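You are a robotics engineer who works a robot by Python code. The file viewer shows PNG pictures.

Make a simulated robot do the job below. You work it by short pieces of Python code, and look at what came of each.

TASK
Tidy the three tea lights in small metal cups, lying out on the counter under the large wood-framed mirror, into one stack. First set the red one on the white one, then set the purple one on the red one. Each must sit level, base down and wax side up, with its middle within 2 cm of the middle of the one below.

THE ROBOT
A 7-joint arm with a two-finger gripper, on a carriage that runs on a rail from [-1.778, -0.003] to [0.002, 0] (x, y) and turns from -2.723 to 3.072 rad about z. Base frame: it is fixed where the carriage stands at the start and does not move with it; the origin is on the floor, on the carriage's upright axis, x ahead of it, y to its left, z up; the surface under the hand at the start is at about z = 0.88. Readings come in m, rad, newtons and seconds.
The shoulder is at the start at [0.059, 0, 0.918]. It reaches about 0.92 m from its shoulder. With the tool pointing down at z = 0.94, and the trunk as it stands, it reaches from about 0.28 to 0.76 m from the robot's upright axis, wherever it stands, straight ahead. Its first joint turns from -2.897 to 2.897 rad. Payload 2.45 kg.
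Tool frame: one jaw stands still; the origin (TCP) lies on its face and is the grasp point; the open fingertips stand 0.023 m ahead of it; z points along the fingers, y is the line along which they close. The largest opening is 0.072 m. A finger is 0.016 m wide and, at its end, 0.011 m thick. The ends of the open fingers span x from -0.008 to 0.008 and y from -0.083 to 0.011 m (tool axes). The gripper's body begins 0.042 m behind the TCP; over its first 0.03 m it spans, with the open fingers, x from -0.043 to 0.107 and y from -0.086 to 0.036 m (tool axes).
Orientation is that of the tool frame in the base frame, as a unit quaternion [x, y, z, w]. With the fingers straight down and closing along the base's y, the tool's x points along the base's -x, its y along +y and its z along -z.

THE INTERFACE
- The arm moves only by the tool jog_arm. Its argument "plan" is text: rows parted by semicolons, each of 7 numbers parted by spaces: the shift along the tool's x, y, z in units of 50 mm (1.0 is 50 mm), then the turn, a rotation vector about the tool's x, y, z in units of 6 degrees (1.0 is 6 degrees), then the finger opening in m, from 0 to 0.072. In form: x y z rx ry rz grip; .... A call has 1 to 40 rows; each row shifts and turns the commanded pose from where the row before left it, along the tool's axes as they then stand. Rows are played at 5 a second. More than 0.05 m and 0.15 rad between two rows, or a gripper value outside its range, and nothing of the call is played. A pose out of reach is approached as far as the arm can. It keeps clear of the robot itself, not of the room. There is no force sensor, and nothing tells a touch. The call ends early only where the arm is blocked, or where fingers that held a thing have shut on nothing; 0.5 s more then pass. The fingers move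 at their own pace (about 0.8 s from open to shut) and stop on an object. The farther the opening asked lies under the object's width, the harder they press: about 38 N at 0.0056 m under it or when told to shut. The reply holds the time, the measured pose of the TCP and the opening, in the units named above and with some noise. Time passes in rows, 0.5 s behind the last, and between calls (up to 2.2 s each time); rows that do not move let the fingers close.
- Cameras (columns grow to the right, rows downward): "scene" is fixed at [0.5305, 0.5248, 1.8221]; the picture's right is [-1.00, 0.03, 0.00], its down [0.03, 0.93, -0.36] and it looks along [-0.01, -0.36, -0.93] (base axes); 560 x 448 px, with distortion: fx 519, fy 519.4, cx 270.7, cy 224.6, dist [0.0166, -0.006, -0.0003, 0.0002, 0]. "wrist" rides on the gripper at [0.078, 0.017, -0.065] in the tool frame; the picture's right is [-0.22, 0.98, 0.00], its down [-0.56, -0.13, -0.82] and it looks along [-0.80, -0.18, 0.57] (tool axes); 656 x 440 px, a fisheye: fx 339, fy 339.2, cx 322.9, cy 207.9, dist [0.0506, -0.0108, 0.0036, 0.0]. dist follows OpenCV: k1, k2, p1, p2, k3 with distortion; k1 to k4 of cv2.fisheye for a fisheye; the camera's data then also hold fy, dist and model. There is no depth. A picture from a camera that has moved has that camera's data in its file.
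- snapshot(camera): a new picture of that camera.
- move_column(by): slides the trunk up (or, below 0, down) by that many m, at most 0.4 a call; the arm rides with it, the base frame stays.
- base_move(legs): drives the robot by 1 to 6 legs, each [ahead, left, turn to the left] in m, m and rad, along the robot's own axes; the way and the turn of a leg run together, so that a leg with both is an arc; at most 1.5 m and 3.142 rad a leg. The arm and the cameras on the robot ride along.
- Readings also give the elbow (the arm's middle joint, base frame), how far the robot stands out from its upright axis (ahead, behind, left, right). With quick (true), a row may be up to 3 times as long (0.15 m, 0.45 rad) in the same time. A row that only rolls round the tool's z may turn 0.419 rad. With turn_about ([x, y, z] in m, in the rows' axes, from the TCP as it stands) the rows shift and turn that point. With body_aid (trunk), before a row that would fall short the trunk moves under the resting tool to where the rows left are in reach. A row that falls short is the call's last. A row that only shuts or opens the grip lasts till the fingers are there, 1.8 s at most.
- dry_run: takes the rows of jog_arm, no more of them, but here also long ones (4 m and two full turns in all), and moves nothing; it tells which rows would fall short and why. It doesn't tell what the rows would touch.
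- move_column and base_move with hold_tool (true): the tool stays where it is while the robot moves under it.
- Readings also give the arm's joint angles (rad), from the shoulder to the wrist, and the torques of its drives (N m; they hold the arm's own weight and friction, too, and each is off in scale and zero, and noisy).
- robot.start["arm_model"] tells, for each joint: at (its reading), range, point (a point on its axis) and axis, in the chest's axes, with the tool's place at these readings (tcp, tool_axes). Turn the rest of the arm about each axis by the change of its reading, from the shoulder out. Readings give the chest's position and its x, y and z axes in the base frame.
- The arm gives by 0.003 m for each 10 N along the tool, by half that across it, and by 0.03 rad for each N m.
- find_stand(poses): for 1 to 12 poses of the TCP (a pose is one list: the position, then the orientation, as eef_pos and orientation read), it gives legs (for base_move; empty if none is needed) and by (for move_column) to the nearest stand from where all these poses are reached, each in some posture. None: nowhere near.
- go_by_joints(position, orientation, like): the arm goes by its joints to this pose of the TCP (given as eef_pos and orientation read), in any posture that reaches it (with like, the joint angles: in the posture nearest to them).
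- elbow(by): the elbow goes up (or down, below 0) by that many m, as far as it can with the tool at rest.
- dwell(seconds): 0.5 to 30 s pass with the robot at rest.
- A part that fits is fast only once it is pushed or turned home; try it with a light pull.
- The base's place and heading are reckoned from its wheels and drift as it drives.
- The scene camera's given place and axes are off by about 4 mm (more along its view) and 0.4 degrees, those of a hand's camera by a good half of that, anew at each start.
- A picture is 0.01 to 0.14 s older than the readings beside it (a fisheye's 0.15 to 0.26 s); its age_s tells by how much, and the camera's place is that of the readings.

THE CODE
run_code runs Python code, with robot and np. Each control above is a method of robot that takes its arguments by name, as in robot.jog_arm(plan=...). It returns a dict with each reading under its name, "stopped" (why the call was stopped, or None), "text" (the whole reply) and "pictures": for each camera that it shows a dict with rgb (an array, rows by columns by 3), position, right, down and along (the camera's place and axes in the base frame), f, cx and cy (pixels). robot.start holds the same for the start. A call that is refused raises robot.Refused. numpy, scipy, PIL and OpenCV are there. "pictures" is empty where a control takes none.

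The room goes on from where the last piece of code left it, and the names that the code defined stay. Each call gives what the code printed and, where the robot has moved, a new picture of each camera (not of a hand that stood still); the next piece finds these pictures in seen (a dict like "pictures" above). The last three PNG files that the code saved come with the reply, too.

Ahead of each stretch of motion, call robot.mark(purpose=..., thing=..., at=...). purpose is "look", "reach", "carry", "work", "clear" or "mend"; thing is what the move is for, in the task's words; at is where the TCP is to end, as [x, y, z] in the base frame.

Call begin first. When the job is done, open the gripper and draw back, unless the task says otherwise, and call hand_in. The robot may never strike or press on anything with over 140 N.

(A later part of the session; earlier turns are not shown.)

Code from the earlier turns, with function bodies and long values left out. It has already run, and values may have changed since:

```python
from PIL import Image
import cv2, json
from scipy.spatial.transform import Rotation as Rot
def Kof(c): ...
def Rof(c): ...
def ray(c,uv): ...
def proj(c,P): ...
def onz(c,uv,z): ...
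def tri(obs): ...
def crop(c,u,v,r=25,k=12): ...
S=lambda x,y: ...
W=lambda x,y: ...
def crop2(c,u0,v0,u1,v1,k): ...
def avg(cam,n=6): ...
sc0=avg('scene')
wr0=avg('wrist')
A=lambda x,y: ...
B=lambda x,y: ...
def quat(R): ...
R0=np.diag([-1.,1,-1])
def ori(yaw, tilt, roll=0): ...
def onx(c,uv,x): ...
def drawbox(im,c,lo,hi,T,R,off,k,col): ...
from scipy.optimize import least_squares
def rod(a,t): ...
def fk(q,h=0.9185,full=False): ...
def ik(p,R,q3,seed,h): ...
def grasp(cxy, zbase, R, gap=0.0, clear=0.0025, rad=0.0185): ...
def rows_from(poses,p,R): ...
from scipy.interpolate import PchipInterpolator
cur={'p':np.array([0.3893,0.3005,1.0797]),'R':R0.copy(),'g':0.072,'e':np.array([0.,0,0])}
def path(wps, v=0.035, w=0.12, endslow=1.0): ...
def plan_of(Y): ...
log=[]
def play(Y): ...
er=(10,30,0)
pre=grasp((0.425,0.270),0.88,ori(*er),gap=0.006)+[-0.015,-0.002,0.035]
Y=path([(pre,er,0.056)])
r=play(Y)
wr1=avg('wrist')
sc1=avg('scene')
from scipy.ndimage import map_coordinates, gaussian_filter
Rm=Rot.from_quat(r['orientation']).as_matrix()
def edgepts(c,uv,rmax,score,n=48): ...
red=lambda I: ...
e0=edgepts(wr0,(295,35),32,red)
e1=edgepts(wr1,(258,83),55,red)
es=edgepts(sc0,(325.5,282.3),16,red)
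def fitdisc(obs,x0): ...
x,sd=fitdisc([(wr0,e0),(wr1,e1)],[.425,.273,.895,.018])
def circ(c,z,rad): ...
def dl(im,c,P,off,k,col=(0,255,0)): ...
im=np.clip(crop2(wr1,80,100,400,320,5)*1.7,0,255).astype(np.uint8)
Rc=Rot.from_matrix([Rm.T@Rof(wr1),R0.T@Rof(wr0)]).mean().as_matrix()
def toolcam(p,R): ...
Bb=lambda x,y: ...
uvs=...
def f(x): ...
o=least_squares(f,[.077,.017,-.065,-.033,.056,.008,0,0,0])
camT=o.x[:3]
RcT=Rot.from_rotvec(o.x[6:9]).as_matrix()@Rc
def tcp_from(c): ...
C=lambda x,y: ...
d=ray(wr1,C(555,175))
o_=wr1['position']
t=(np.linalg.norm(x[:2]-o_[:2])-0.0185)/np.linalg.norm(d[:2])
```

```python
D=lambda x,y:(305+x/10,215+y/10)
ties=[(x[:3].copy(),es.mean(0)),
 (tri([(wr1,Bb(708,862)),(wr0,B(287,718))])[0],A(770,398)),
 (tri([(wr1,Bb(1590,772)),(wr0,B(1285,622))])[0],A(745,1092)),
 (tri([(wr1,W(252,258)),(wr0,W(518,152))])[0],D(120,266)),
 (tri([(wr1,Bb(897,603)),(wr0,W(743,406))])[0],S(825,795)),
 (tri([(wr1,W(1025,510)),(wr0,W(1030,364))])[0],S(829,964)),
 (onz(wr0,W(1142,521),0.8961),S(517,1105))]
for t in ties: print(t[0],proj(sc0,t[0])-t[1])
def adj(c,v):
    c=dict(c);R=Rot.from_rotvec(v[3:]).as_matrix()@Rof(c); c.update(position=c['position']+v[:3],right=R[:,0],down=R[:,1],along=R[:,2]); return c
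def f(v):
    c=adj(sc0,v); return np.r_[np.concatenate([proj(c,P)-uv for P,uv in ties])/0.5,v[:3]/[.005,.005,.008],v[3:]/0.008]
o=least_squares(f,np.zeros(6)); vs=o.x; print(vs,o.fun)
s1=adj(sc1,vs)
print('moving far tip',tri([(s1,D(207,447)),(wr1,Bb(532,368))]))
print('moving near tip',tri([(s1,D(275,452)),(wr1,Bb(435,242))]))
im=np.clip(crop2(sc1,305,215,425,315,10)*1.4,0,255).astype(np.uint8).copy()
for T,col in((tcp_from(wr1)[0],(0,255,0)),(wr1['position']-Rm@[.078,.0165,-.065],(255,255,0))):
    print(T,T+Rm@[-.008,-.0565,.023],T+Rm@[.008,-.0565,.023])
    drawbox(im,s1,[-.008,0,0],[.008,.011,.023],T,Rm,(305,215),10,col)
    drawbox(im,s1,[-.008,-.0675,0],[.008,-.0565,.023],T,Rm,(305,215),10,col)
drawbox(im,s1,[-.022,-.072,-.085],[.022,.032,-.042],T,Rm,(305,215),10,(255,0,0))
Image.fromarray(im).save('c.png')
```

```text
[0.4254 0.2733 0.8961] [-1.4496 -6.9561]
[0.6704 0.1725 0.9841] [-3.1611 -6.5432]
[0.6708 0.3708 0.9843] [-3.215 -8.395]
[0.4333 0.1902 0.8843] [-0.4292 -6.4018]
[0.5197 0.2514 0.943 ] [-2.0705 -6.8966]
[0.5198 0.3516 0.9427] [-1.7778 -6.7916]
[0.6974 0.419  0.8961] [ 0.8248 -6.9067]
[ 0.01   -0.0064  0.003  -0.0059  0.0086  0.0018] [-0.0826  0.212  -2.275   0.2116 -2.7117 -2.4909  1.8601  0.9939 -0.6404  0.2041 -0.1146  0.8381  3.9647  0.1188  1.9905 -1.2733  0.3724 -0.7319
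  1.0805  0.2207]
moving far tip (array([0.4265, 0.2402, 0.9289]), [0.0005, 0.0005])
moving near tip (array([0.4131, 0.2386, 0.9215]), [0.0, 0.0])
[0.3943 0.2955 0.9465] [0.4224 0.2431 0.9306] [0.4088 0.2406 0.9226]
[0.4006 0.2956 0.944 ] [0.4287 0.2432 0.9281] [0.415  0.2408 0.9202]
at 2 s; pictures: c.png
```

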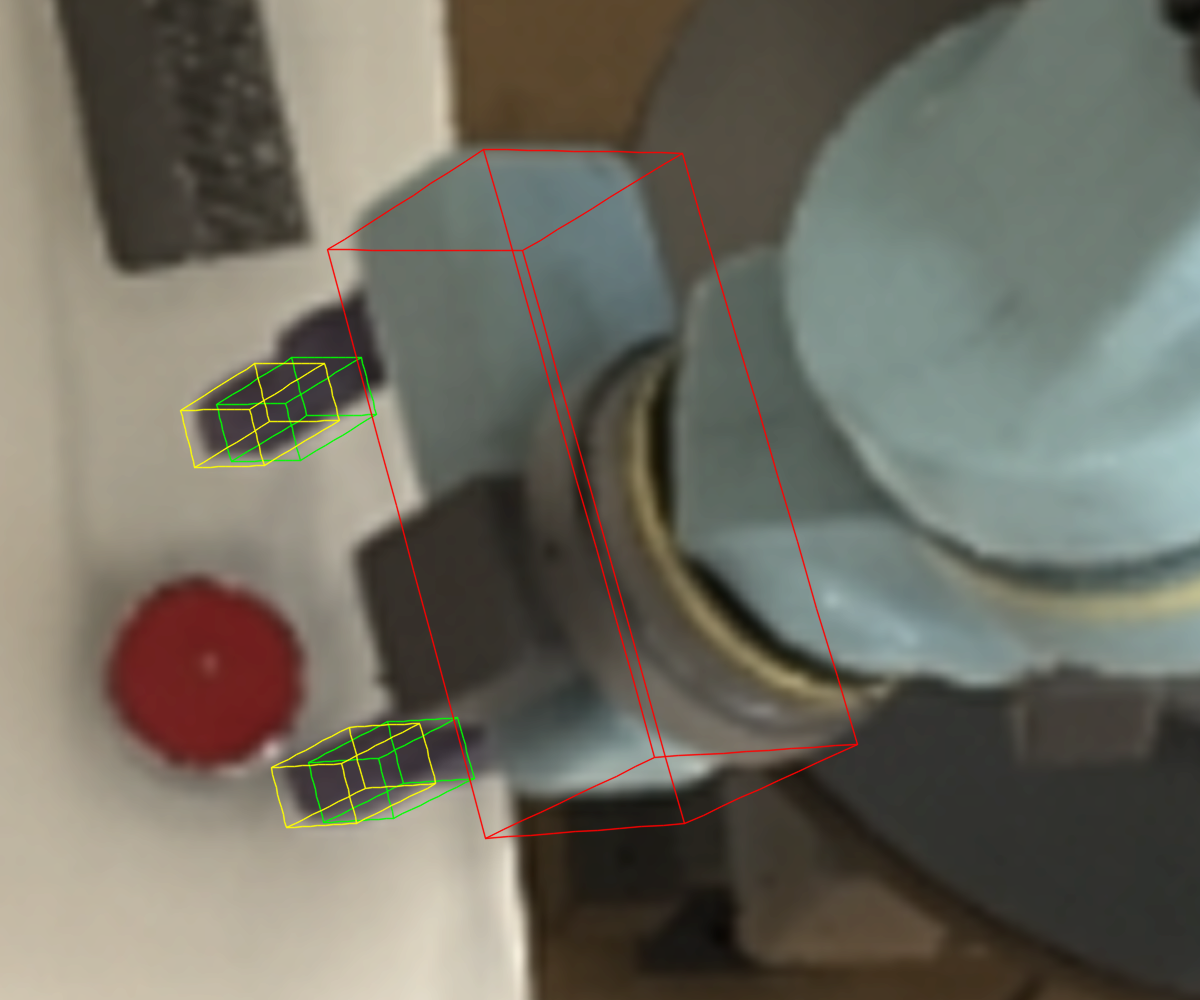

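```python
camT=np.array([0.0765,0.0163,-0.063]); RcT=Rc
off=tcp_from(wr1)[0]-cur['p']; print(off)
redxy=x[:2].copy(); Rr=ori(*er); fw=np.array([np.cos(np.radians(10)),np.sin(np.radians(10)),0])
G=grasp(redxy,0.882,Rr,gap=0.001)-0.002*fw-off
Y=path([(G+[0,0,0.015]+Rr[:,1]*0.003-0.003*fw,er,0.051),(G,er,0.047)],v=0.015,endslow=1.5)
Y=np.vstack([Y,np.r_[G,er,0.047],np.r_[G,er,0.031]])
print(Y)
robot.mark(purpose='reach',thing='red tea light',at=G.tolist())
r=play(Y)
wr2=avg('wrist');sc2=avg('scene')
Image.fromarray(np.clip(crop2(wr2,150,50,420,230,6)*1.4,0,255).astype(np.uint8)).save('a.png')
Image.fromarray(np.clip(crop2(sc2,285,235,385,325,10)*1.4,0,255).astype(np.uint8)).save('c.png')
```

```text
[-0.003   0.0041  0.0035]
[[ 0.4033  0.2913  0.9392 10.     30.      0.      0.0555]
 [ 0.4086  0.2909  0.9325 10.     30.      0.      0.054 ]
 [ 0.4145  0.2898  0.9215 10.     30.      0.      0.0514]
 [ 0.4172  0.2886  0.9125 10.     30.      0.      0.0491]
 [ 0.4183  0.2876  0.9069 10.     30.      0.      0.0475]
 [ 0.4185  0.2872  0.9049 10.     30.      0.      0.047 ]
 [ 0.4185  0.2872  0.9049 10.     30.      0.      0.047 ]
 [ 0.4185  0.2872  0.9049 10.     30.      0.      0.031 ]]
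time_s: 4.5
eef_pos: [0.4185, 0.2902, 0.9042]
orientation: [-0.082, 0.963, 0.019, 0.257]
opening: 0.0359
joint angles: [-0.935, 0.302, -0.168, 2.182, -0.93, 0.384, 1.271]
joint torques: [1.55, -12.2, 0.11, -4.48, -0.23, 0.02, -0.17]
elbow: [0.1583, 0.1208, 1.2957]
joints allow a turn about the tool's z of: [4.014, -4.538]
trunk travel left (down, up): [-0.401, 0.189]
robot x, y, heading: [-0.0044, 0.0002, 0.001]
stands out: [0.444, 1.988, 0.323, 0.219]
chest position: [-0.0, -0.001, 0.9185]
chest axes: [[1.0, 0.0, 0.0], [0.0, 1.0, 0.0], [0.0, 0.0, 1.0]]
cmd [0.4185 0.2872 0.9049] err [ 0.      0.003  -0.0007] rot err [-0.0059  0.0015 -0.0061]
at 5 s; pictures: scene, wrist, a.png, c.png
```

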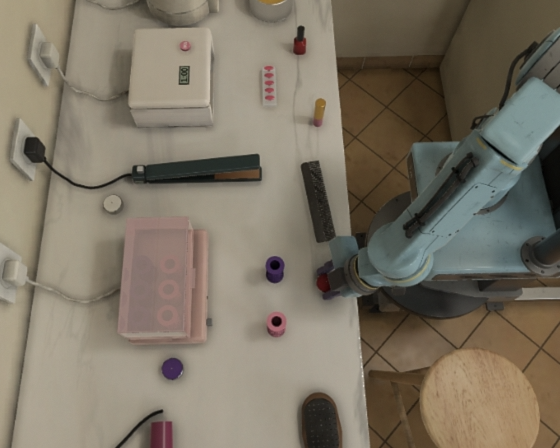

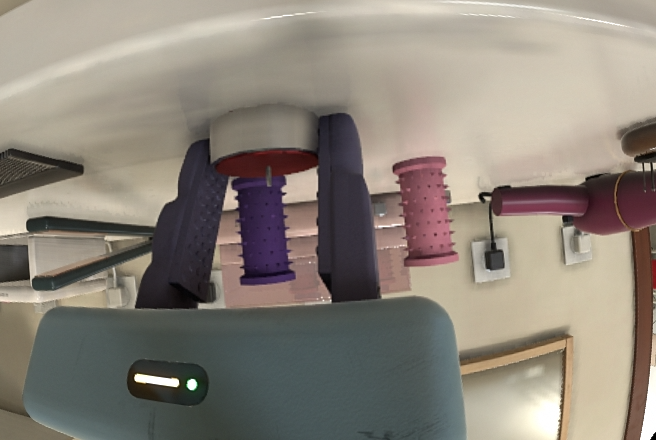

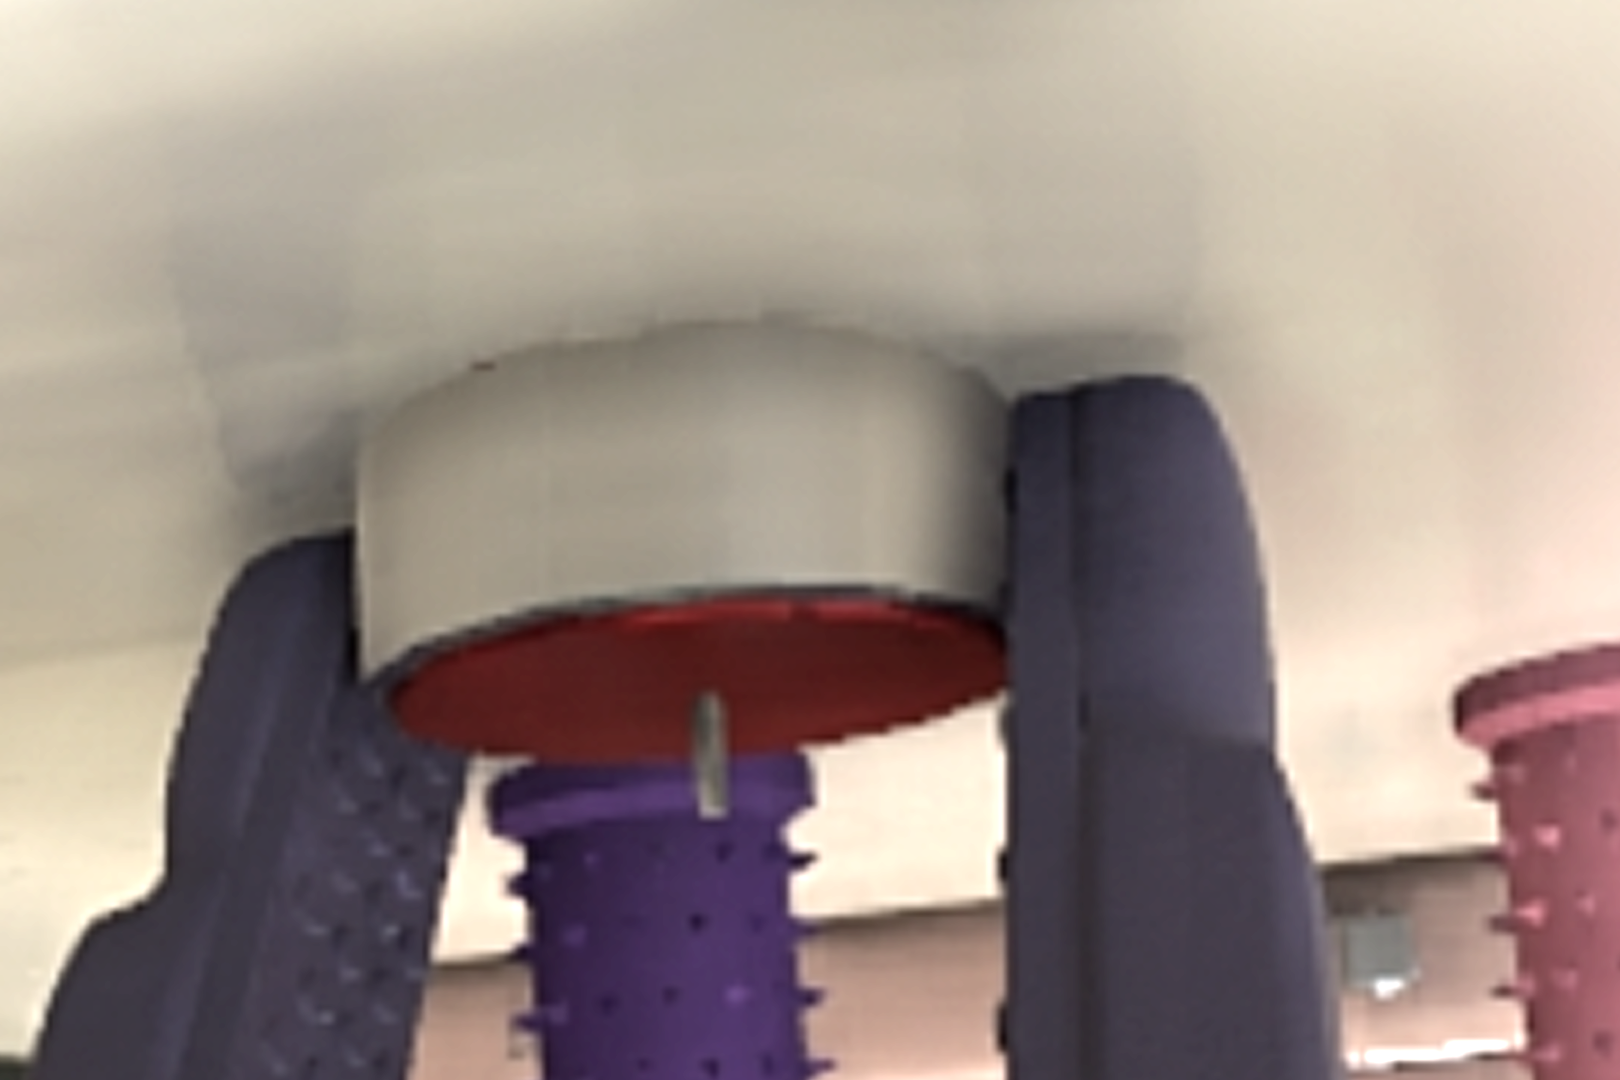

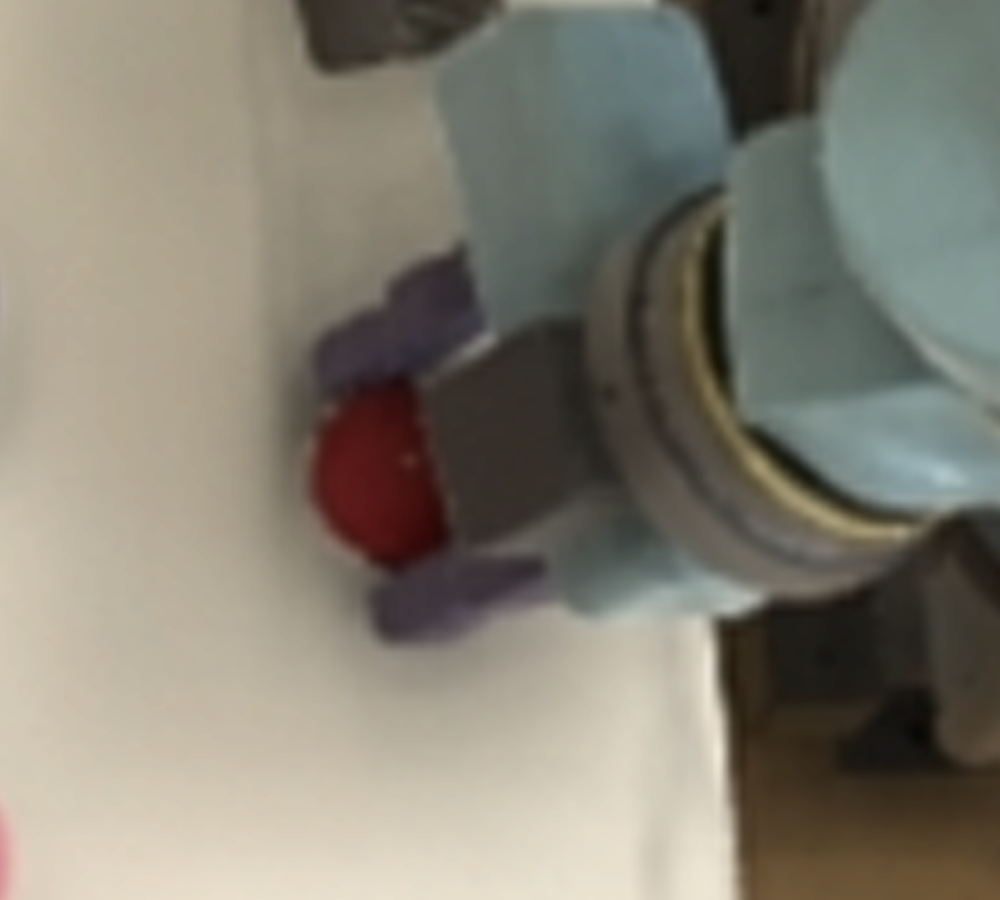

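```python
T2,R2=tcp_from(wr2); print('off',T2-cur['p'])
E=lambda x,y:(150+x/6,50+y/6)
wb=onz(wr2,E(708,695),0.8963); print('wick base now',wb)
s0=adj(sc0,vs); wxy=onz(s0,A(311,317),0.896); print('white',wxy)
for c,uv in((wr0,B(226,655)),(wr1,Bb(583,545))):
    d=ray(c,uv); n=np.array([-d[1],d[0]]); n/=np.linalg.norm(n); print('edge distance',(wxy[:2]-c['position'][:2])@n)
def boxpts(lo,hi,st=0.005):
    g=np.meshgrid(*[np.linspace(a,b,max(2,int((b-a)/st)+1)) for a,b in zip(lo,hi)]); return np.c_[g[0].ravel(),g[1].ravel(),g[2].ravel()]
def cyl(r,z0,z1):
    a=np.linspace(0,2*np.pi,24); return np.vstack([np.c_[r*np.cos(a),r*np.sin(a),np.full(24,z)] for z in np.linspace(z0,z1,8)])
campts=boxpts([-.015,-.015,-.028],[.015,.015,0.002])@Rc.T+[.078,.017,-.065]
sph=np.random.RandomState(0).randn(400,3); sph=sph/np.linalg.norm(sph,axis=1)[:,None]*0.062+[0,0,-.175]
def parts(g):
    return {'fix':boxpts([-.009,0,-.042],[.009,.015,.023]),'mov':boxpts([-.009,-g-.015,-.042],[.009,-g,.023]),
     'body':boxpts([-.022,-.074,-.088],[.022,.032,-.042]),'motor':boxpts([-.043,-.019,-.082],[-.02,.019,-.045]),'cam':np.vstack([campts,boxpts([.03,0,-.105],[.09,.025,-.08])]),'flange':cyl(.04,-.085,-.15),'wrist':sph}
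obst={'box':([.665,.170,.88],[.782,.373,.986]),'boxbase':([.637,.168,.88],[.785,.377,.925]),'straight_back':([.70,.02,.88],[.80,.06,.928]),'straight_mid':([.62,.02,.88],[.70,.06,.942]),'straight_tip':([.535,.02,.88],[.62,.06,.958]),
 'roll1':([.502,.233,.88],[.538,.269,.945]),'roll2':([.502,.333,.88],[.538,.369,.945]),'lamp':([.63,-.26,.88],[.80,-.065,.985]),'plug':([.915,-.0,.92],[.97,.08,1.0]),'wall':([.955,-1,.88],[1.1,1,2]),'dryer':([.693,.497,.88],[.735,.66,.92])}
def clearance(Y,off,top=6):
    res={}
    Y=np.vstack([np.r_[cur['p'],cur['e'],cur['g']],Y]) if len(Y)>1 else np.vstack([Y,Y])
    for i in range(len(Y)-1):
      for a in(0.33,0.67,1):
        y=Y[i]*(1-a)+Y[i+1]*a; R=ori(*y[3:6])
        for pn,P in parts(max(y[6],0.036)).items():
            Q=P@R.T+y[:3]+off
            for on,(lo,hi) in obst.items():
                d=np.linalg.norm(np.maximum(0,np.maximum(np.array(lo)-Q,Q-np.array(hi))),axis=1).min()
                if d<res.get((pn,on),(9,))[0]: res[(pn,on)]=(round(float(d),4),i)
    return sorted(res.items(),key=lambda kv:kv[1])[:top]
heldT=R2.T@(np.r_[redxy+0.001*Rr[:2,1],0.882]-T2); print('cup base in tool',heldT)
ew=(8,30,0); Rw=ori(*ew)
PW=np.r_[wxy[:2],0.8962]-Rw@heldT-off
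Y=path([(G+[0.002,-0.008,0.04],er,0.031),(np.array([0.49,0.19,1.0]),er,0.031),(np.array([0.62,0.125,1.012]),ew,0.031),(np.array([0.74,0.115,0.99]),ew,0.031),(PW+[-0.018,-0.002,0.028],ew,0.031)],v=0.042)
print(len(Y),PW,clearance(Y,off),clearance(np.array([np.r_[PW,ew,0.05]]),off),robot.dry_run(plan=plan_of(Y))['text'],sep='\n')
```

```text
off [-0.003   0.004   0.0024]
wick base now [0.4282 0.2726 0.8963]
white [0.8312 0.1045 0.896 ]
edge distance 0.018474994252375306
edge distance 0.01746130586593075
cup base in tool [ 0.0068 -0.0184  0.0254]
15
[0.8249 0.1177 0.9181]
[(('mov', 'straight_back'), (0.0128, 13)), (('body', 'box'), (0.021, 14)), (('fix', 'box'), (0.0296, 9)), (('cam', 'box'), (0.0296, 14)), (('fix', 'boxbase'), (0.0358, 13)), (('flange', 'box'), (0.0364, 14))]
[(('mov', 'straight_back'), (0.0142, 0)), (('flange', 'box'), (0.0171, 0)), (('body', 'straight_back'), (0.019, 0)), (('body', 'box'), (0.0213, 0)), (('cam', 'boxbase'), (0.0259, 0)), (('cam', 'box'), (0.0276, 0))]
every row is in reach
at 5 s; pictures: scene, wrist
```

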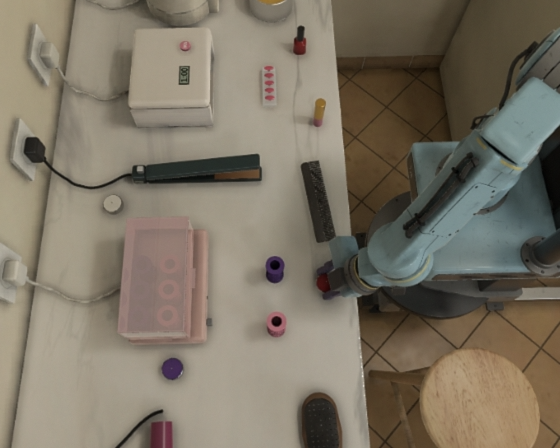

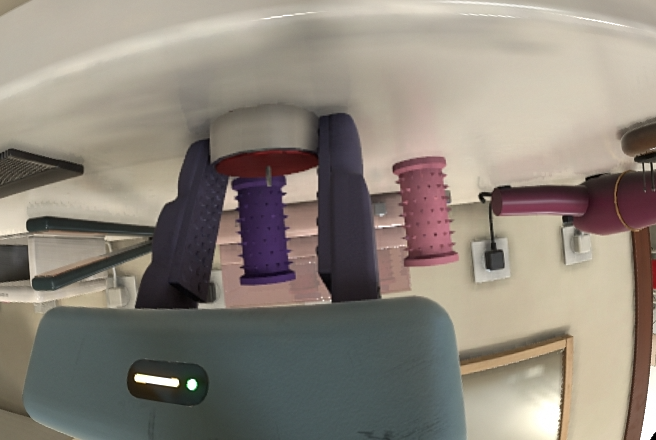

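```python
Y=path([(G+[0.002,-0.008,0.04],er,0.031),(np.array([0.49,0.19,1.0]),er,0.031),(np.array([0.62,0.127,1.015]),ew,0.031),(np.array([0.76,0.117,0.992]),ew,0.031),(PW+[-0.010,0,0.027],ew,0.031)],v=0.042)
print(len(Y),clearance(Y,off,4),robot.dry_run(plan=plan_of(Y))['text'])
robot.mark(purpose='carry',thing='red tea light',at=PW.tolist())
r=play(Y)
wr3=avg('wrist');sc3=avg('scene')
print('off',tcp_from(wr3)[0]-cur['p'])
Image.fromarray(np.clip(crop2(wr3,150,0,420,200,6)*1.3,0,255).astype(np.uint8)).save('a.png')
Image.fromarray(np.clip(crop2(sc3,70,130,230,260,8)*1.3,0,255).astype(np.uint8)).save('c.png')
```

```text
16 [(('mov', 'straight_back'), (0.0186, 14)), (('body', 'box'), (0.0198, 15)), (('cam', 'box'), (0.0276, 15)), (('fix', 'box'), (0.0285, 10))] every row is in reach
time_s: 6.5
eef_pos: [0.553, 0.1547, 1.0115]
orientation: [-0.077, 0.963, 0.02, 0.257]
opening: 0.0317
joint angles: [-0.353, 0.234, -0.023, 1.883, -0.321, 0.6, 0.145]
joint torques: [1.58, -12.75, 0.85, -6.03, -0.19, -0.81, -0.11]
elbow: [0.1827, 0.0443, 1.3013]
joints allow a turn about the tool's z of: [5.061, -3.665]
trunk travel left (down, up): [-0.401, 0.189]
robot x, y, heading: [-0.0044, 0.0002, 0.001]
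stands out: [0.577, 1.987, 0.244, 0.219]
chest position: [-0.0002, -0.001, 0.9185]
chest axes: [[1.0, 0.0, 0.0002], [0.0, 1.0, 0.0], [-0.0002, 0.0, 1.0]]
stopped in row 8: the held thing left the tool; the commanded pose is now the measured one
cmd [0.8149 0.1177 0.9451] err [-0.2619  0.037   0.0664] rot err [-0.0014  0.0019  0.0197]
off [-0.2659  0.038   0.0695]
at 6 s; pictures: scene, wrist, a.png, c.png
```

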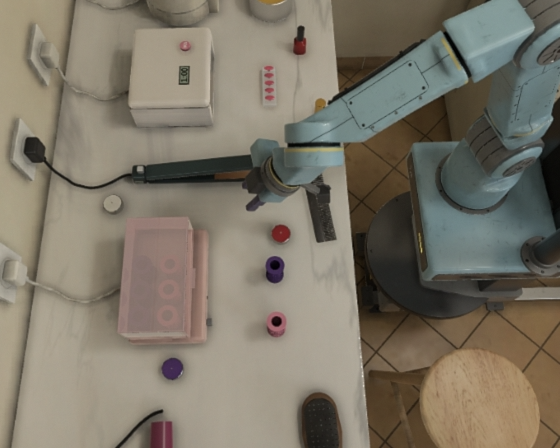

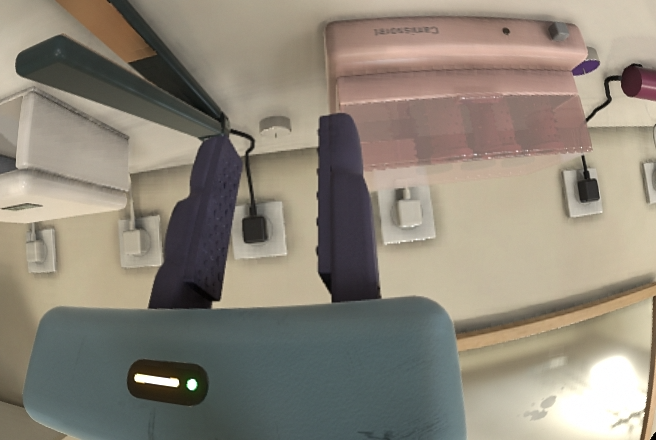

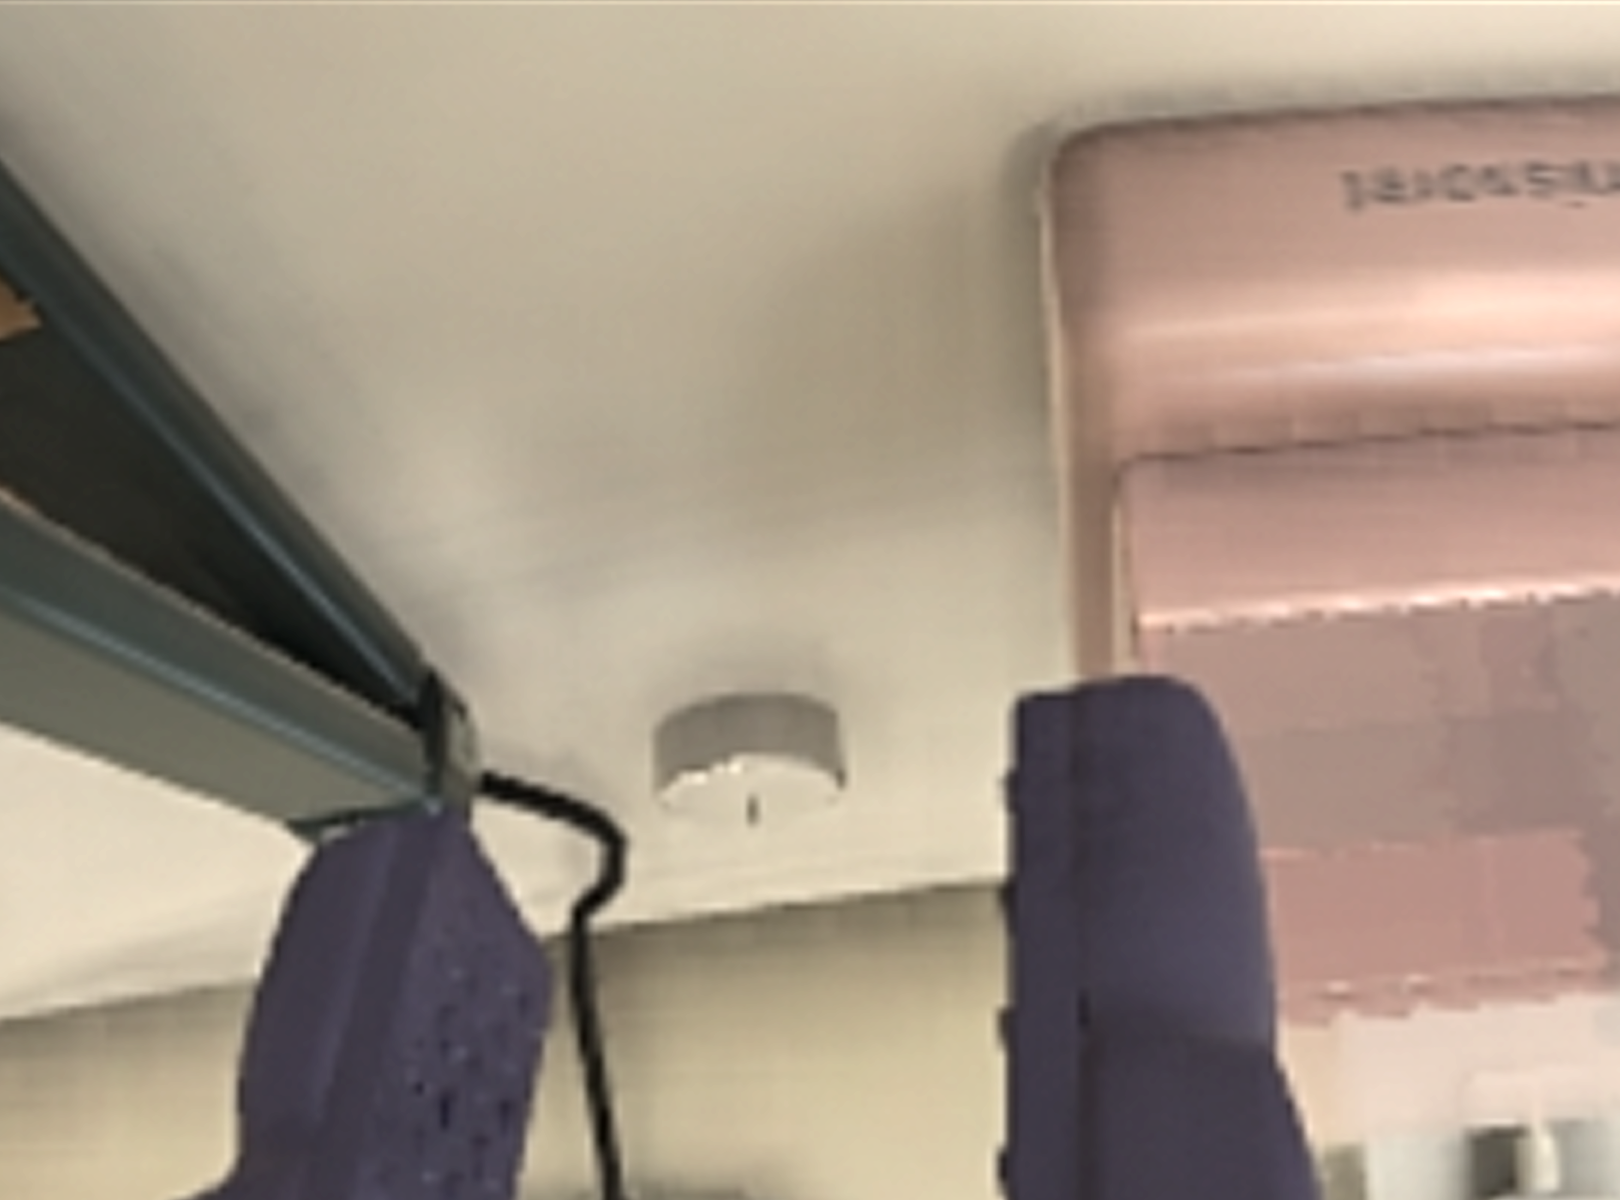

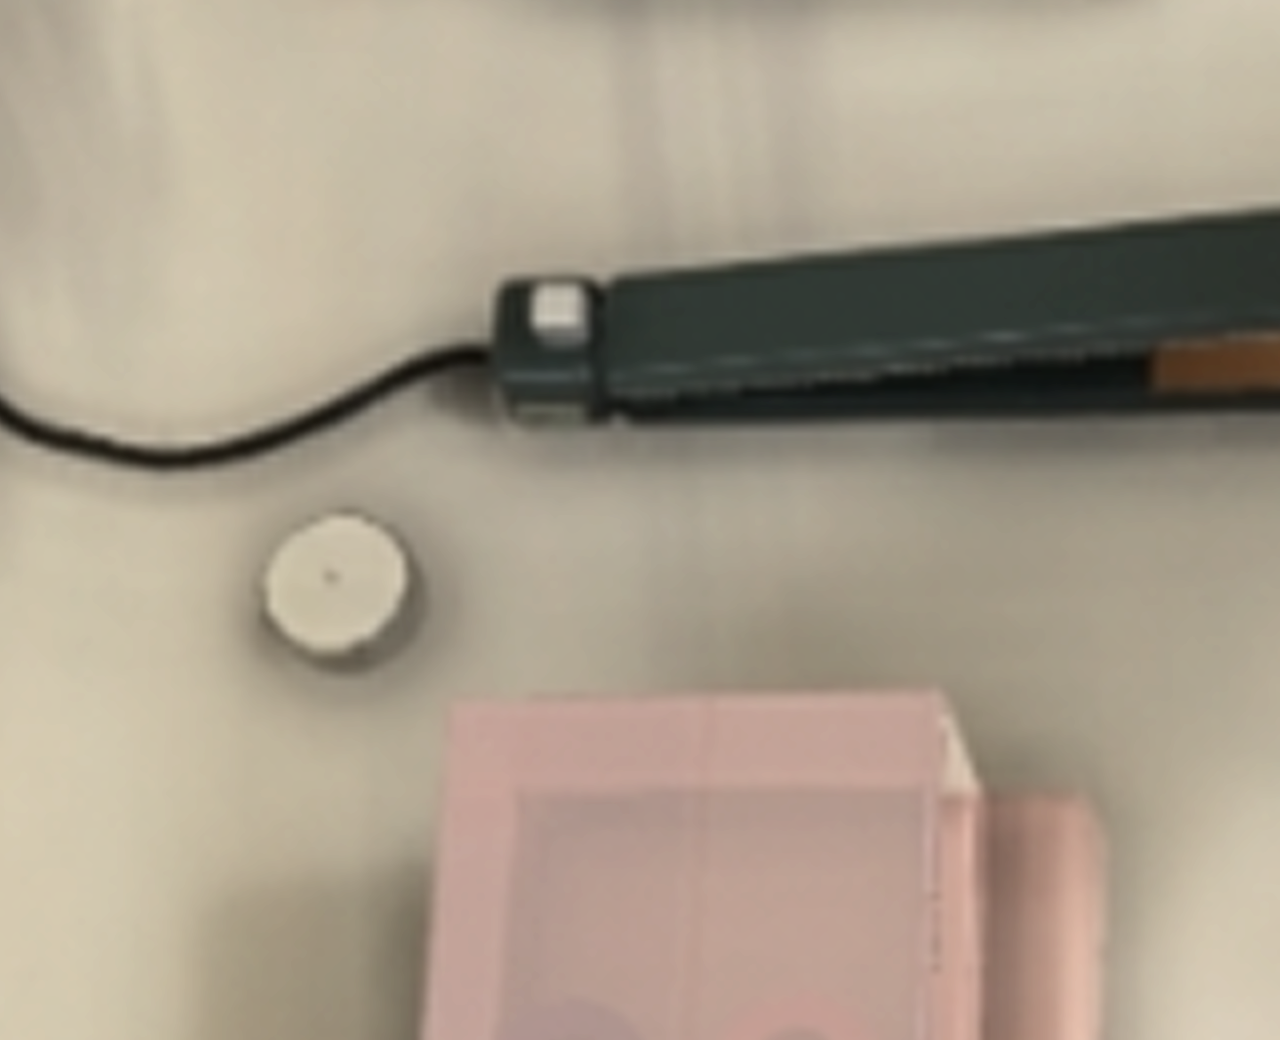

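```python
T3,R3=tcp_from(wr3); print(T3, r['eef_pos'], fk(np.array(r['joint angles']))[0])
for c_,r_ in log[:2]: print(c_['p'],np.array(r_['eef_pos'])-c_['p'],fk(np.array(r_['joint angles']))[0]-c_['p'])
s3=adj(sc3,vs)
e3=edgepts(sc3,(281,233),16,red); rp=onz(s3,e3,0.8962); red2=rp.mean(0); print('red now',red2,np.linalg.norm(rp-red2,axis=1).round(4))
print('white',tri([(s0,A(311,317)),(wr3,E(752,795))]),onz(wr3,E(752,795),0.8962))
a=crop2(sc0,230,150,350,350,6); b=crop2(sc3,230,150,350,350,6)
Image.fromarray(np.hstack([a,b])).save('a.png')
d=np.abs(sc3['rgb'].astype(int)-sc0['rgb']).max(2)
Image.fromarray(np.clip(d*4,0,255).astype(np.uint8)).resize((1120,896)).save('b.png')
obst['comb']=([.395,.03,.88],[.465,.195,.89])
for yaw in (0,8,15,25):
    e=(yaw,30,0); g=grasp(red2,0.882,ori(*e),gap=.002,clear=.001)-off
    print(yaw,clearance(np.array([np.r_[g,e,.05]]),off,4))
```

```text
[0.5489 0.1557 1.0146] [0.553, 0.1547, 1.0115] [0.5537 0.1541 1.0112]
[0.4012 0.2913 0.9414] [-0.0005  0.0025 -0.0009] [0.     0.0029 0.    ]
[0.4185 0.2872 0.9049] [ 0.      0.003  -0.0007] [0.0008 0.002  0.0004]
red now [0.5048 0.1744 0.8962] [0.0165 0.0164 0.0164 0.0165 0.0163 0.0162 0.0161 0.0159 0.0162 0.0164 0.0166 0.017  0.0172 0.0171 0.0172 0.0173 0.0173 0.0174 0.0176 0.0178 0.0178
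 0.0178 0.0177 0.0176 0.0175 0.0176 0.0174 0.0174 0.0173 0.0171 0.0171 0.0172 0.0172 0.017  0.0172 0.0171 0.017  0.0169 0.0167 0.0167 0.0167 0.0166
 0.0166 0.0167 0.0166 0.0167 0.0166 0.0163]
white (array([0.8136, 0.1136, 0.9546]), [0.0156, 0.0156]) [1.144  0.0471 0.8962]
0 [(('body', 'roll1'), (0.0117, 0)), (('cam', 'comb'), (0.0179, 0)), (('fix', 'roll1'), (0.0231, 0)), (('motor', 'roll1'), (0.0231, 0))]
8 [(('body', 'roll1'), (0.0163, 0)), (('cam', 'comb'), (0.0175, 0)), (('fix', 'roll1'), (0.0214, 0)), (('motor', 'roll1'), (0.0255, 0))]
15 [(('cam', 'comb'), (0.0175, 0)), (('fix', 'roll1'), (0.0205, 0)), (('body', 'roll1'), (0.0217, 0)), (('fix', 'comb'), (0.0243, 0))]
25 [(('cam', 'comb'), (0.0175, 0)), (('fix', 'comb'), (0.0192, 0)), (('fix', 'roll1'), (0.0202, 0)), (('motor', 'roll1'), (0.0294, 0))]
at 6 s; pictures: a.png, b.png
```

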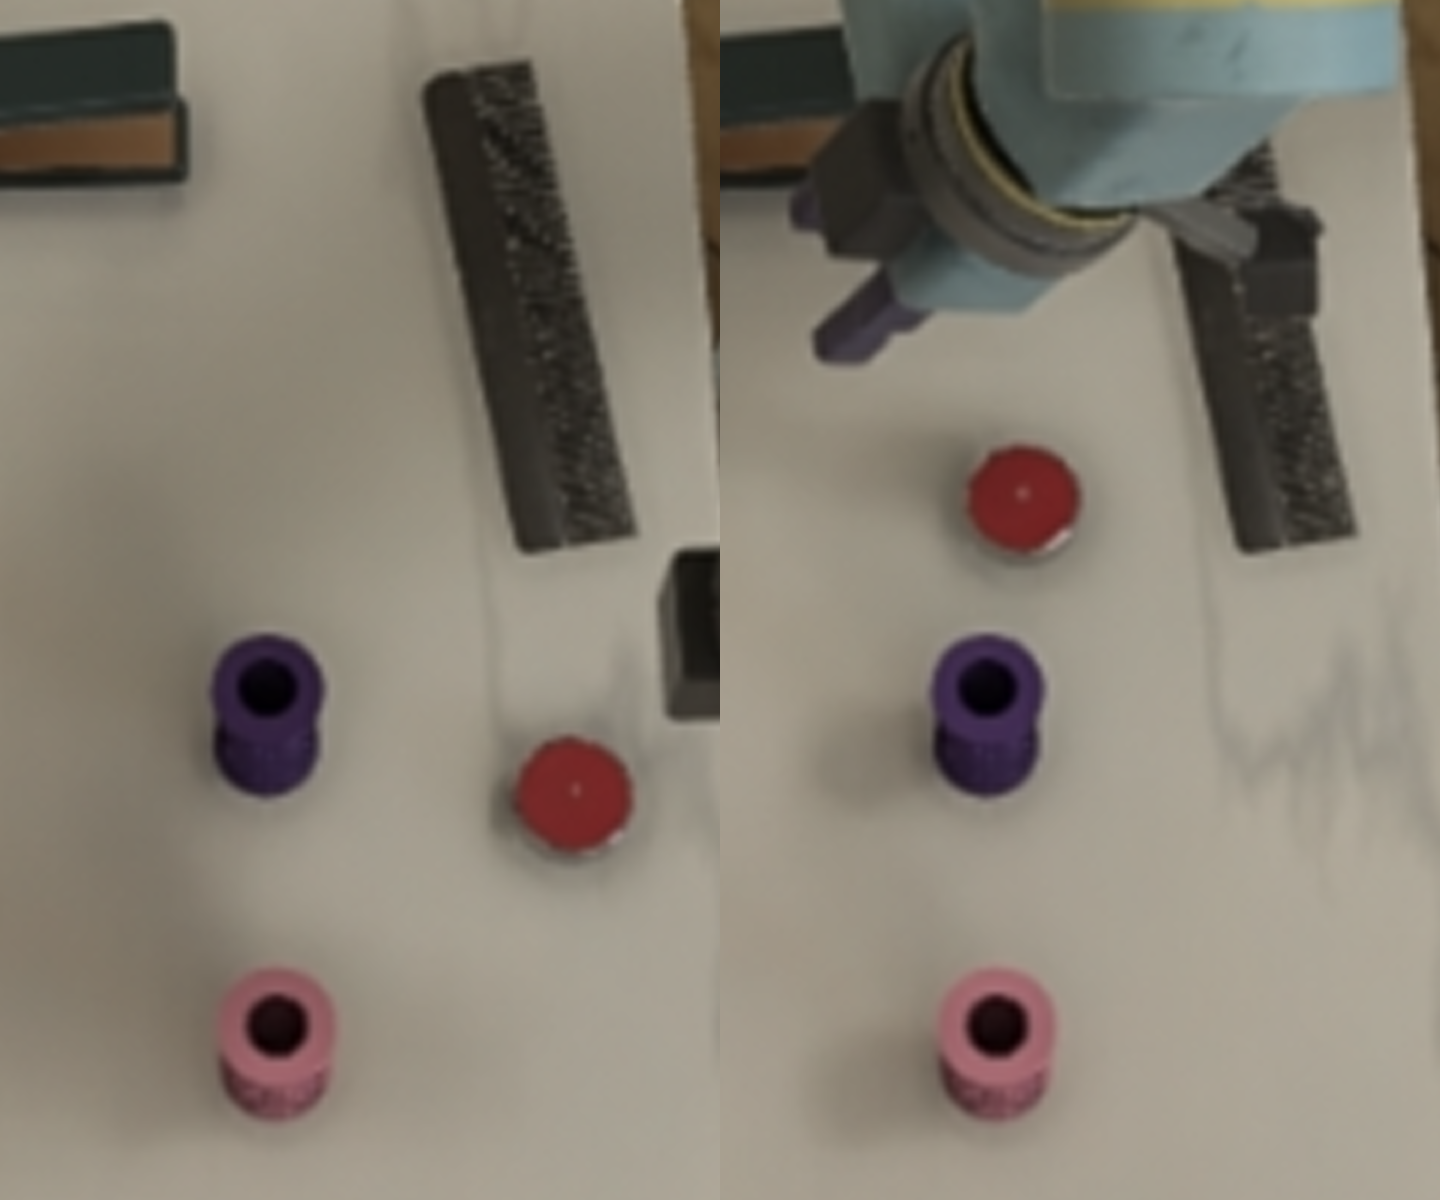

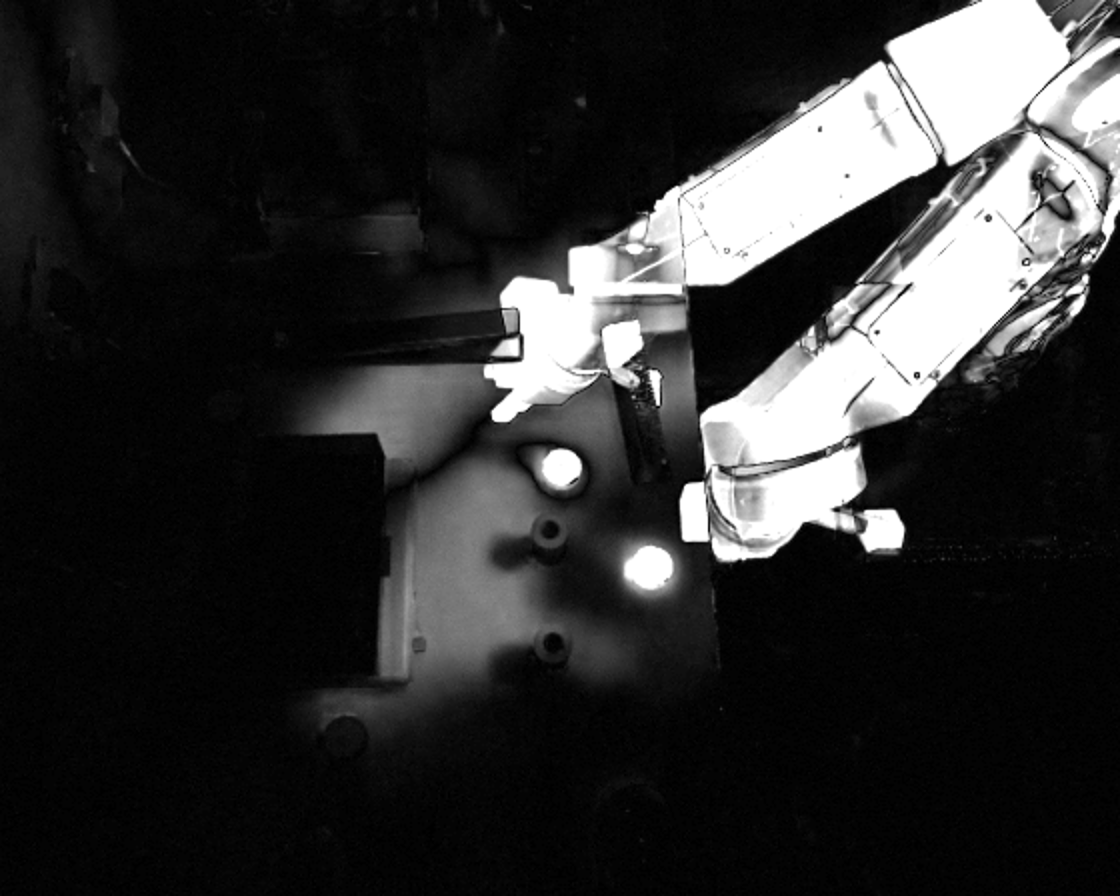

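```python
E0=lambda x,y:(150+x/6,y/6)
print('white',tri([(s0,A(311,317)),(wr3,E0(752,795))]),onz(wr3,E0(752,795),0.8962))
o=least_squares(lambda e:Rot.from_matrix(ori(*e)@R3.T).as_rotvec(),[9,30,0]); print(o.x)
off=np.zeros(3)   # from here on all is in the wrist camera's frame of measure
cur.update(p=T3.copy(),e=o.x.copy(),R=R3.copy(),g=0.031)
er=(12,30,0);Rr=ori(*er)
G=grasp(red2,0.882,Rr,gap=0.001,clear=0.001)
pre=G+Rr[:,1]*0.004+[-0.004,0,0.03]
Y=path([(pre+[0.008,-0.006,0.03],er,0.05),(pre,er,0.053)],v=0.03)
print(len(Y),clearance(Y,off,4))
robot.mark(purpose='mend',thing='red tea light',at=G.tolist())
r=play(Y)
wr4=avg('wrist');sc4=avg('scene')
T4,R4=tcp_from(wr4);print('off',T4-cur['p'],Rot.from_matrix(R4@cur['R'].T).as_rotvec())
im=np.clip(crop2(wr4,150,0,420,200,6)*1.3,0,255).astype(np.uint8).copy()
for z in(0.8962,0.882): dl(im,wr4,circ(red2,z,0.0185),(150,0),6)
Image.fromarray(im).save('a.png')
```

```text
white (array([0.8314, 0.1028, 0.8961]), [0.0016, 0.0016]) [0.833  0.101  0.8962]
[ 8.8932 29.7948 -0.1152]
7 [(('fix', 'roll1'), (0.0179, 6)), (('fix', 'comb'), (0.0374, 6)), (('body', 'roll1'), (0.0441, 6)), (('mov', 'comb'), (0.0468, 6))]
time_s: 8.3
eef_pos: [0.4959, 0.1951, 0.9332]
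orientation: [-0.101, 0.961, 0.026, 0.256]
opening: 0.0519
joint angles: [-0.567, 0.258, -0.115, 2.131, -0.457, 0.305, 0.52]
joint torques: [1.85, -11.95, 0.67, -4.77, -0.04, -0.71, -0.12]
elbow: [0.1789, 0.0717, 1.3013]
joints allow a turn about the tool's z of: [4.363, -4.014]
trunk travel left (down, up): [-0.401, 0.189]
robot x, y, heading: [-0.0044, 0.0002, 0.001]
stands out: [0.527, 1.988, 0.244, 0.218]
chest position: [-0.0, -0.001, 0.9185]
chest axes: [[1.0, 0.0, 0.0], [0.0, 1.0, 0.0], [0.0, 0.0, 1.0]]
cmd [0.4914 0.1964 0.9369] err [ 0.0045 -0.0013 -0.0037] rot err [-0.0023  0.0027 -0.0005]
off [ 0.0014 -0.001  -0.0017] [-0.0006  0.0006 -0.0002]
at 8 s; pictures: scene, wrist, a.png
```

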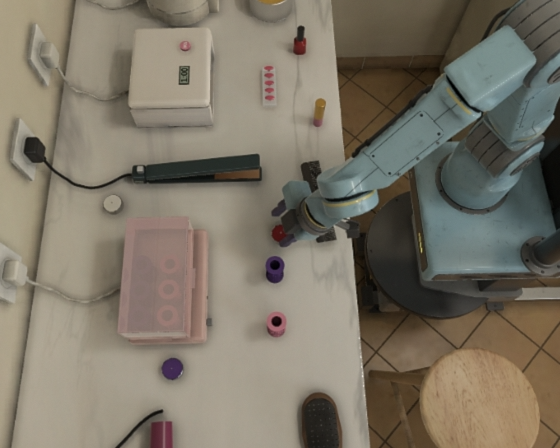

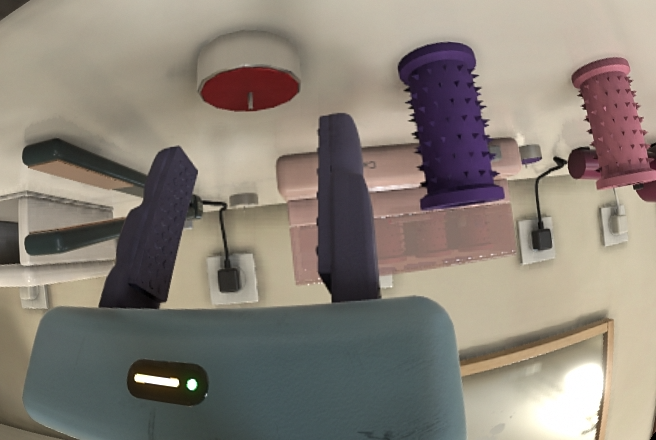

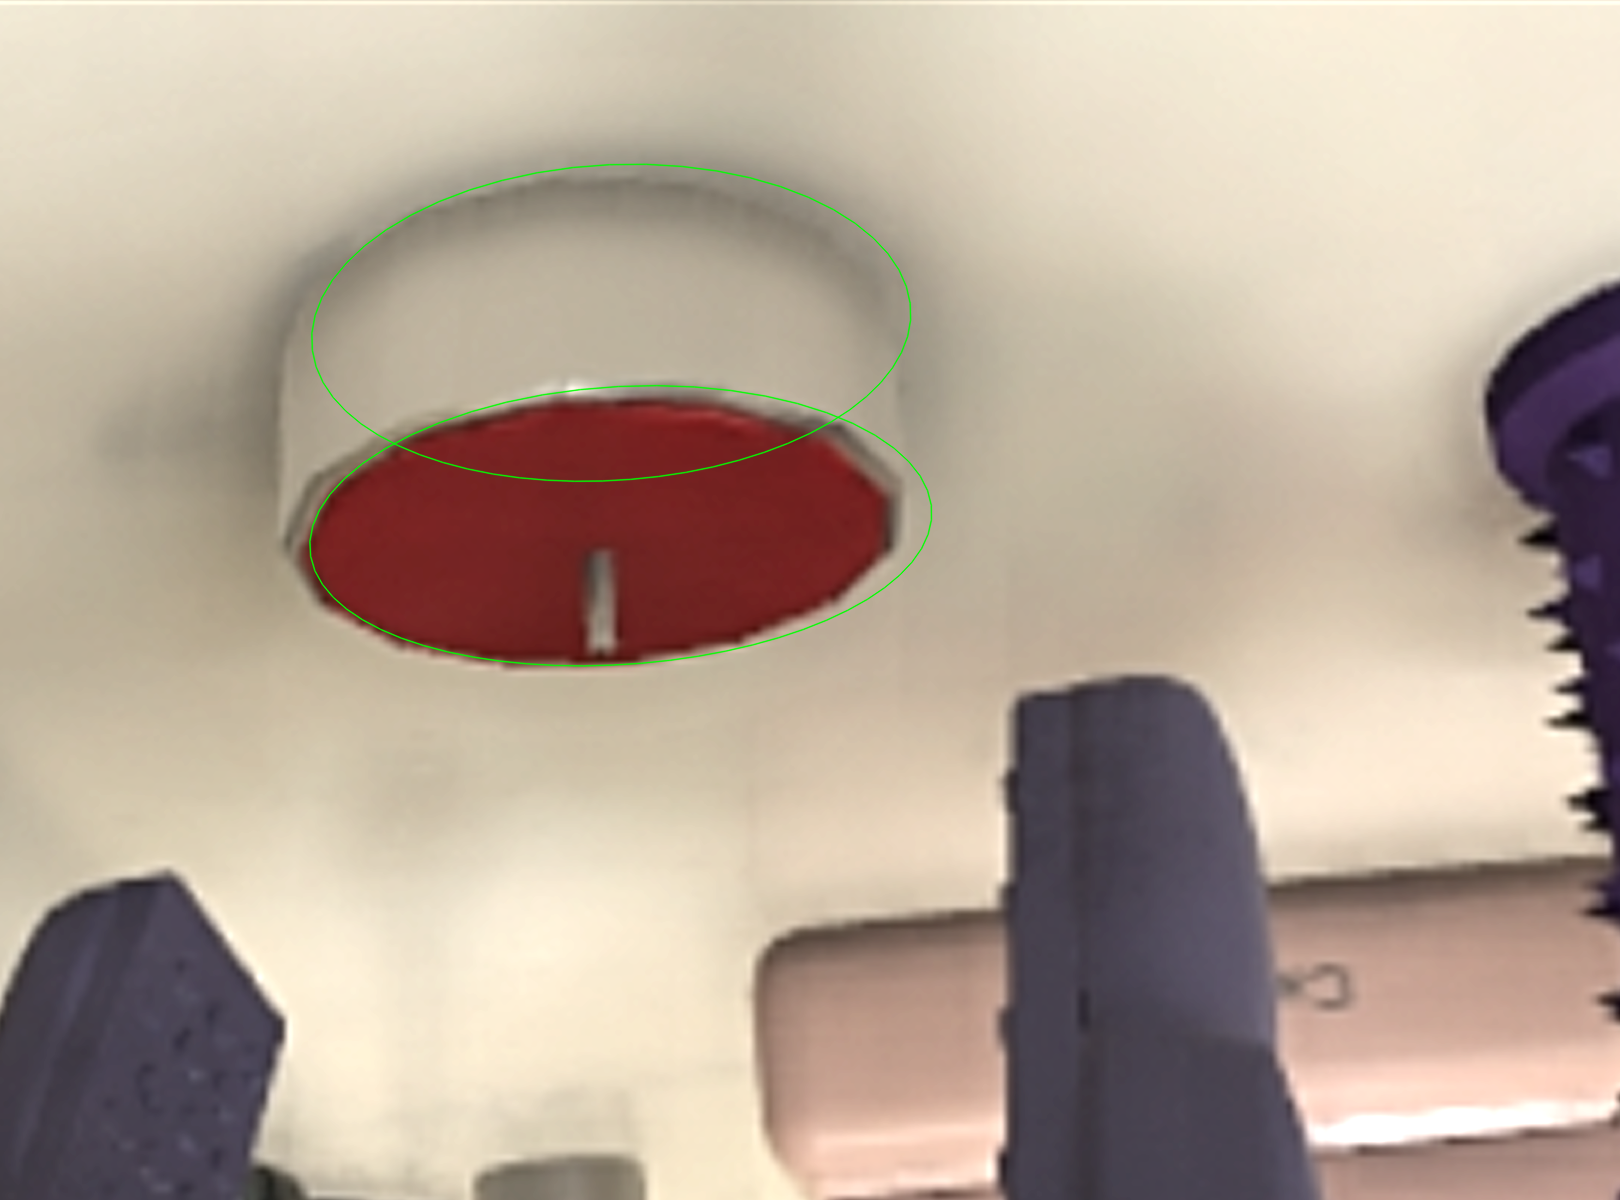

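```python
e4=edgepts(wr4,(249,86),60,red); rp=onz(wr4,e4,0.8962)
o=least_squares(lambda x:np.linalg.norm(rp[:,:2]-x[:2],axis=1)-x[2],[.505,.174,.0176],loss='cauchy',f_scale=0.0005); print(o.x,onz(wr4,E0(599,550),0.8963))
red2=o.x[:2]; off=T4-cur['p']
fw=np.array([np.cos(np.radians(12)),np.sin(np.radians(12)),0])
G=grasp(red2,0.882,Rr,gap=0.0005,clear=0.001)-0.001*fw-off
Y=path([(G+[0,0,0.012]+Rr[:,1]*0.003,er,0.049),(G,er,0.046)],v=0.015,endslow=1.5)
Y=np.vstack([Y,np.r_[G,er,0.046],np.r_[G,er,0.032]])
robot.mark(purpose='mend',thing='red tea light',at=G.tolist())
r=play(Y)
wr5=avg('wrist');sc5=avg('scene');print('off',tcp_from(wr5)[0]-cur['p'])
Image.fromarray(np.clip(crop2(wr5,150,50,420,230,6)*1.4,0,255).astype(np.uint8)).save('a.png')
Image.fromarray(np.clip(crop2(sc5,240,185,340,275,10)*1.4,0,255).astype(np.uint8)).save('c.png')
```

```text
[0.505  0.1728 0.0174] [0.505  0.1729 0.8963]
time_s: 10.7
eef_pos: [0.4972, 0.1887, 0.9054]
orientation: [-0.101, 0.961, 0.026, 0.256]
opening: 0.0359
joint angles: [-0.593, 0.309, -0.164, 2.169, -0.466, 0.201, 0.581]
joint torques: [1.74, -12.67, 0.49, -4.76, -0.19, -0.54, -0.12]
elbow: [0.196, 0.0822, 1.2903]
joints allow a turn about the tool's z of: [4.189, -4.189]
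trunk travel left (down, up): [-0.401, 0.189]
robot x, y, heading: [-0.0044, 0.0002, 0.001]
stands out: [0.525, 1.988, 0.244, 0.219]
chest position: [-0.0, -0.001, 0.9185]
chest axes: [[1.0, 0.0, 0.0], [0.0, 1.0, 0.0], [0.0, 0.0, 1.0]]
cmd [0.4942 0.1912 0.9086] err [ 0.003  -0.0025 -0.0032] rot err [-0.0023  0.0027 -0.0005]
off [ 0.0015  0.0006 -0.0012]
at 11 s; pictures: scene, wrist, a.png, c.png
```

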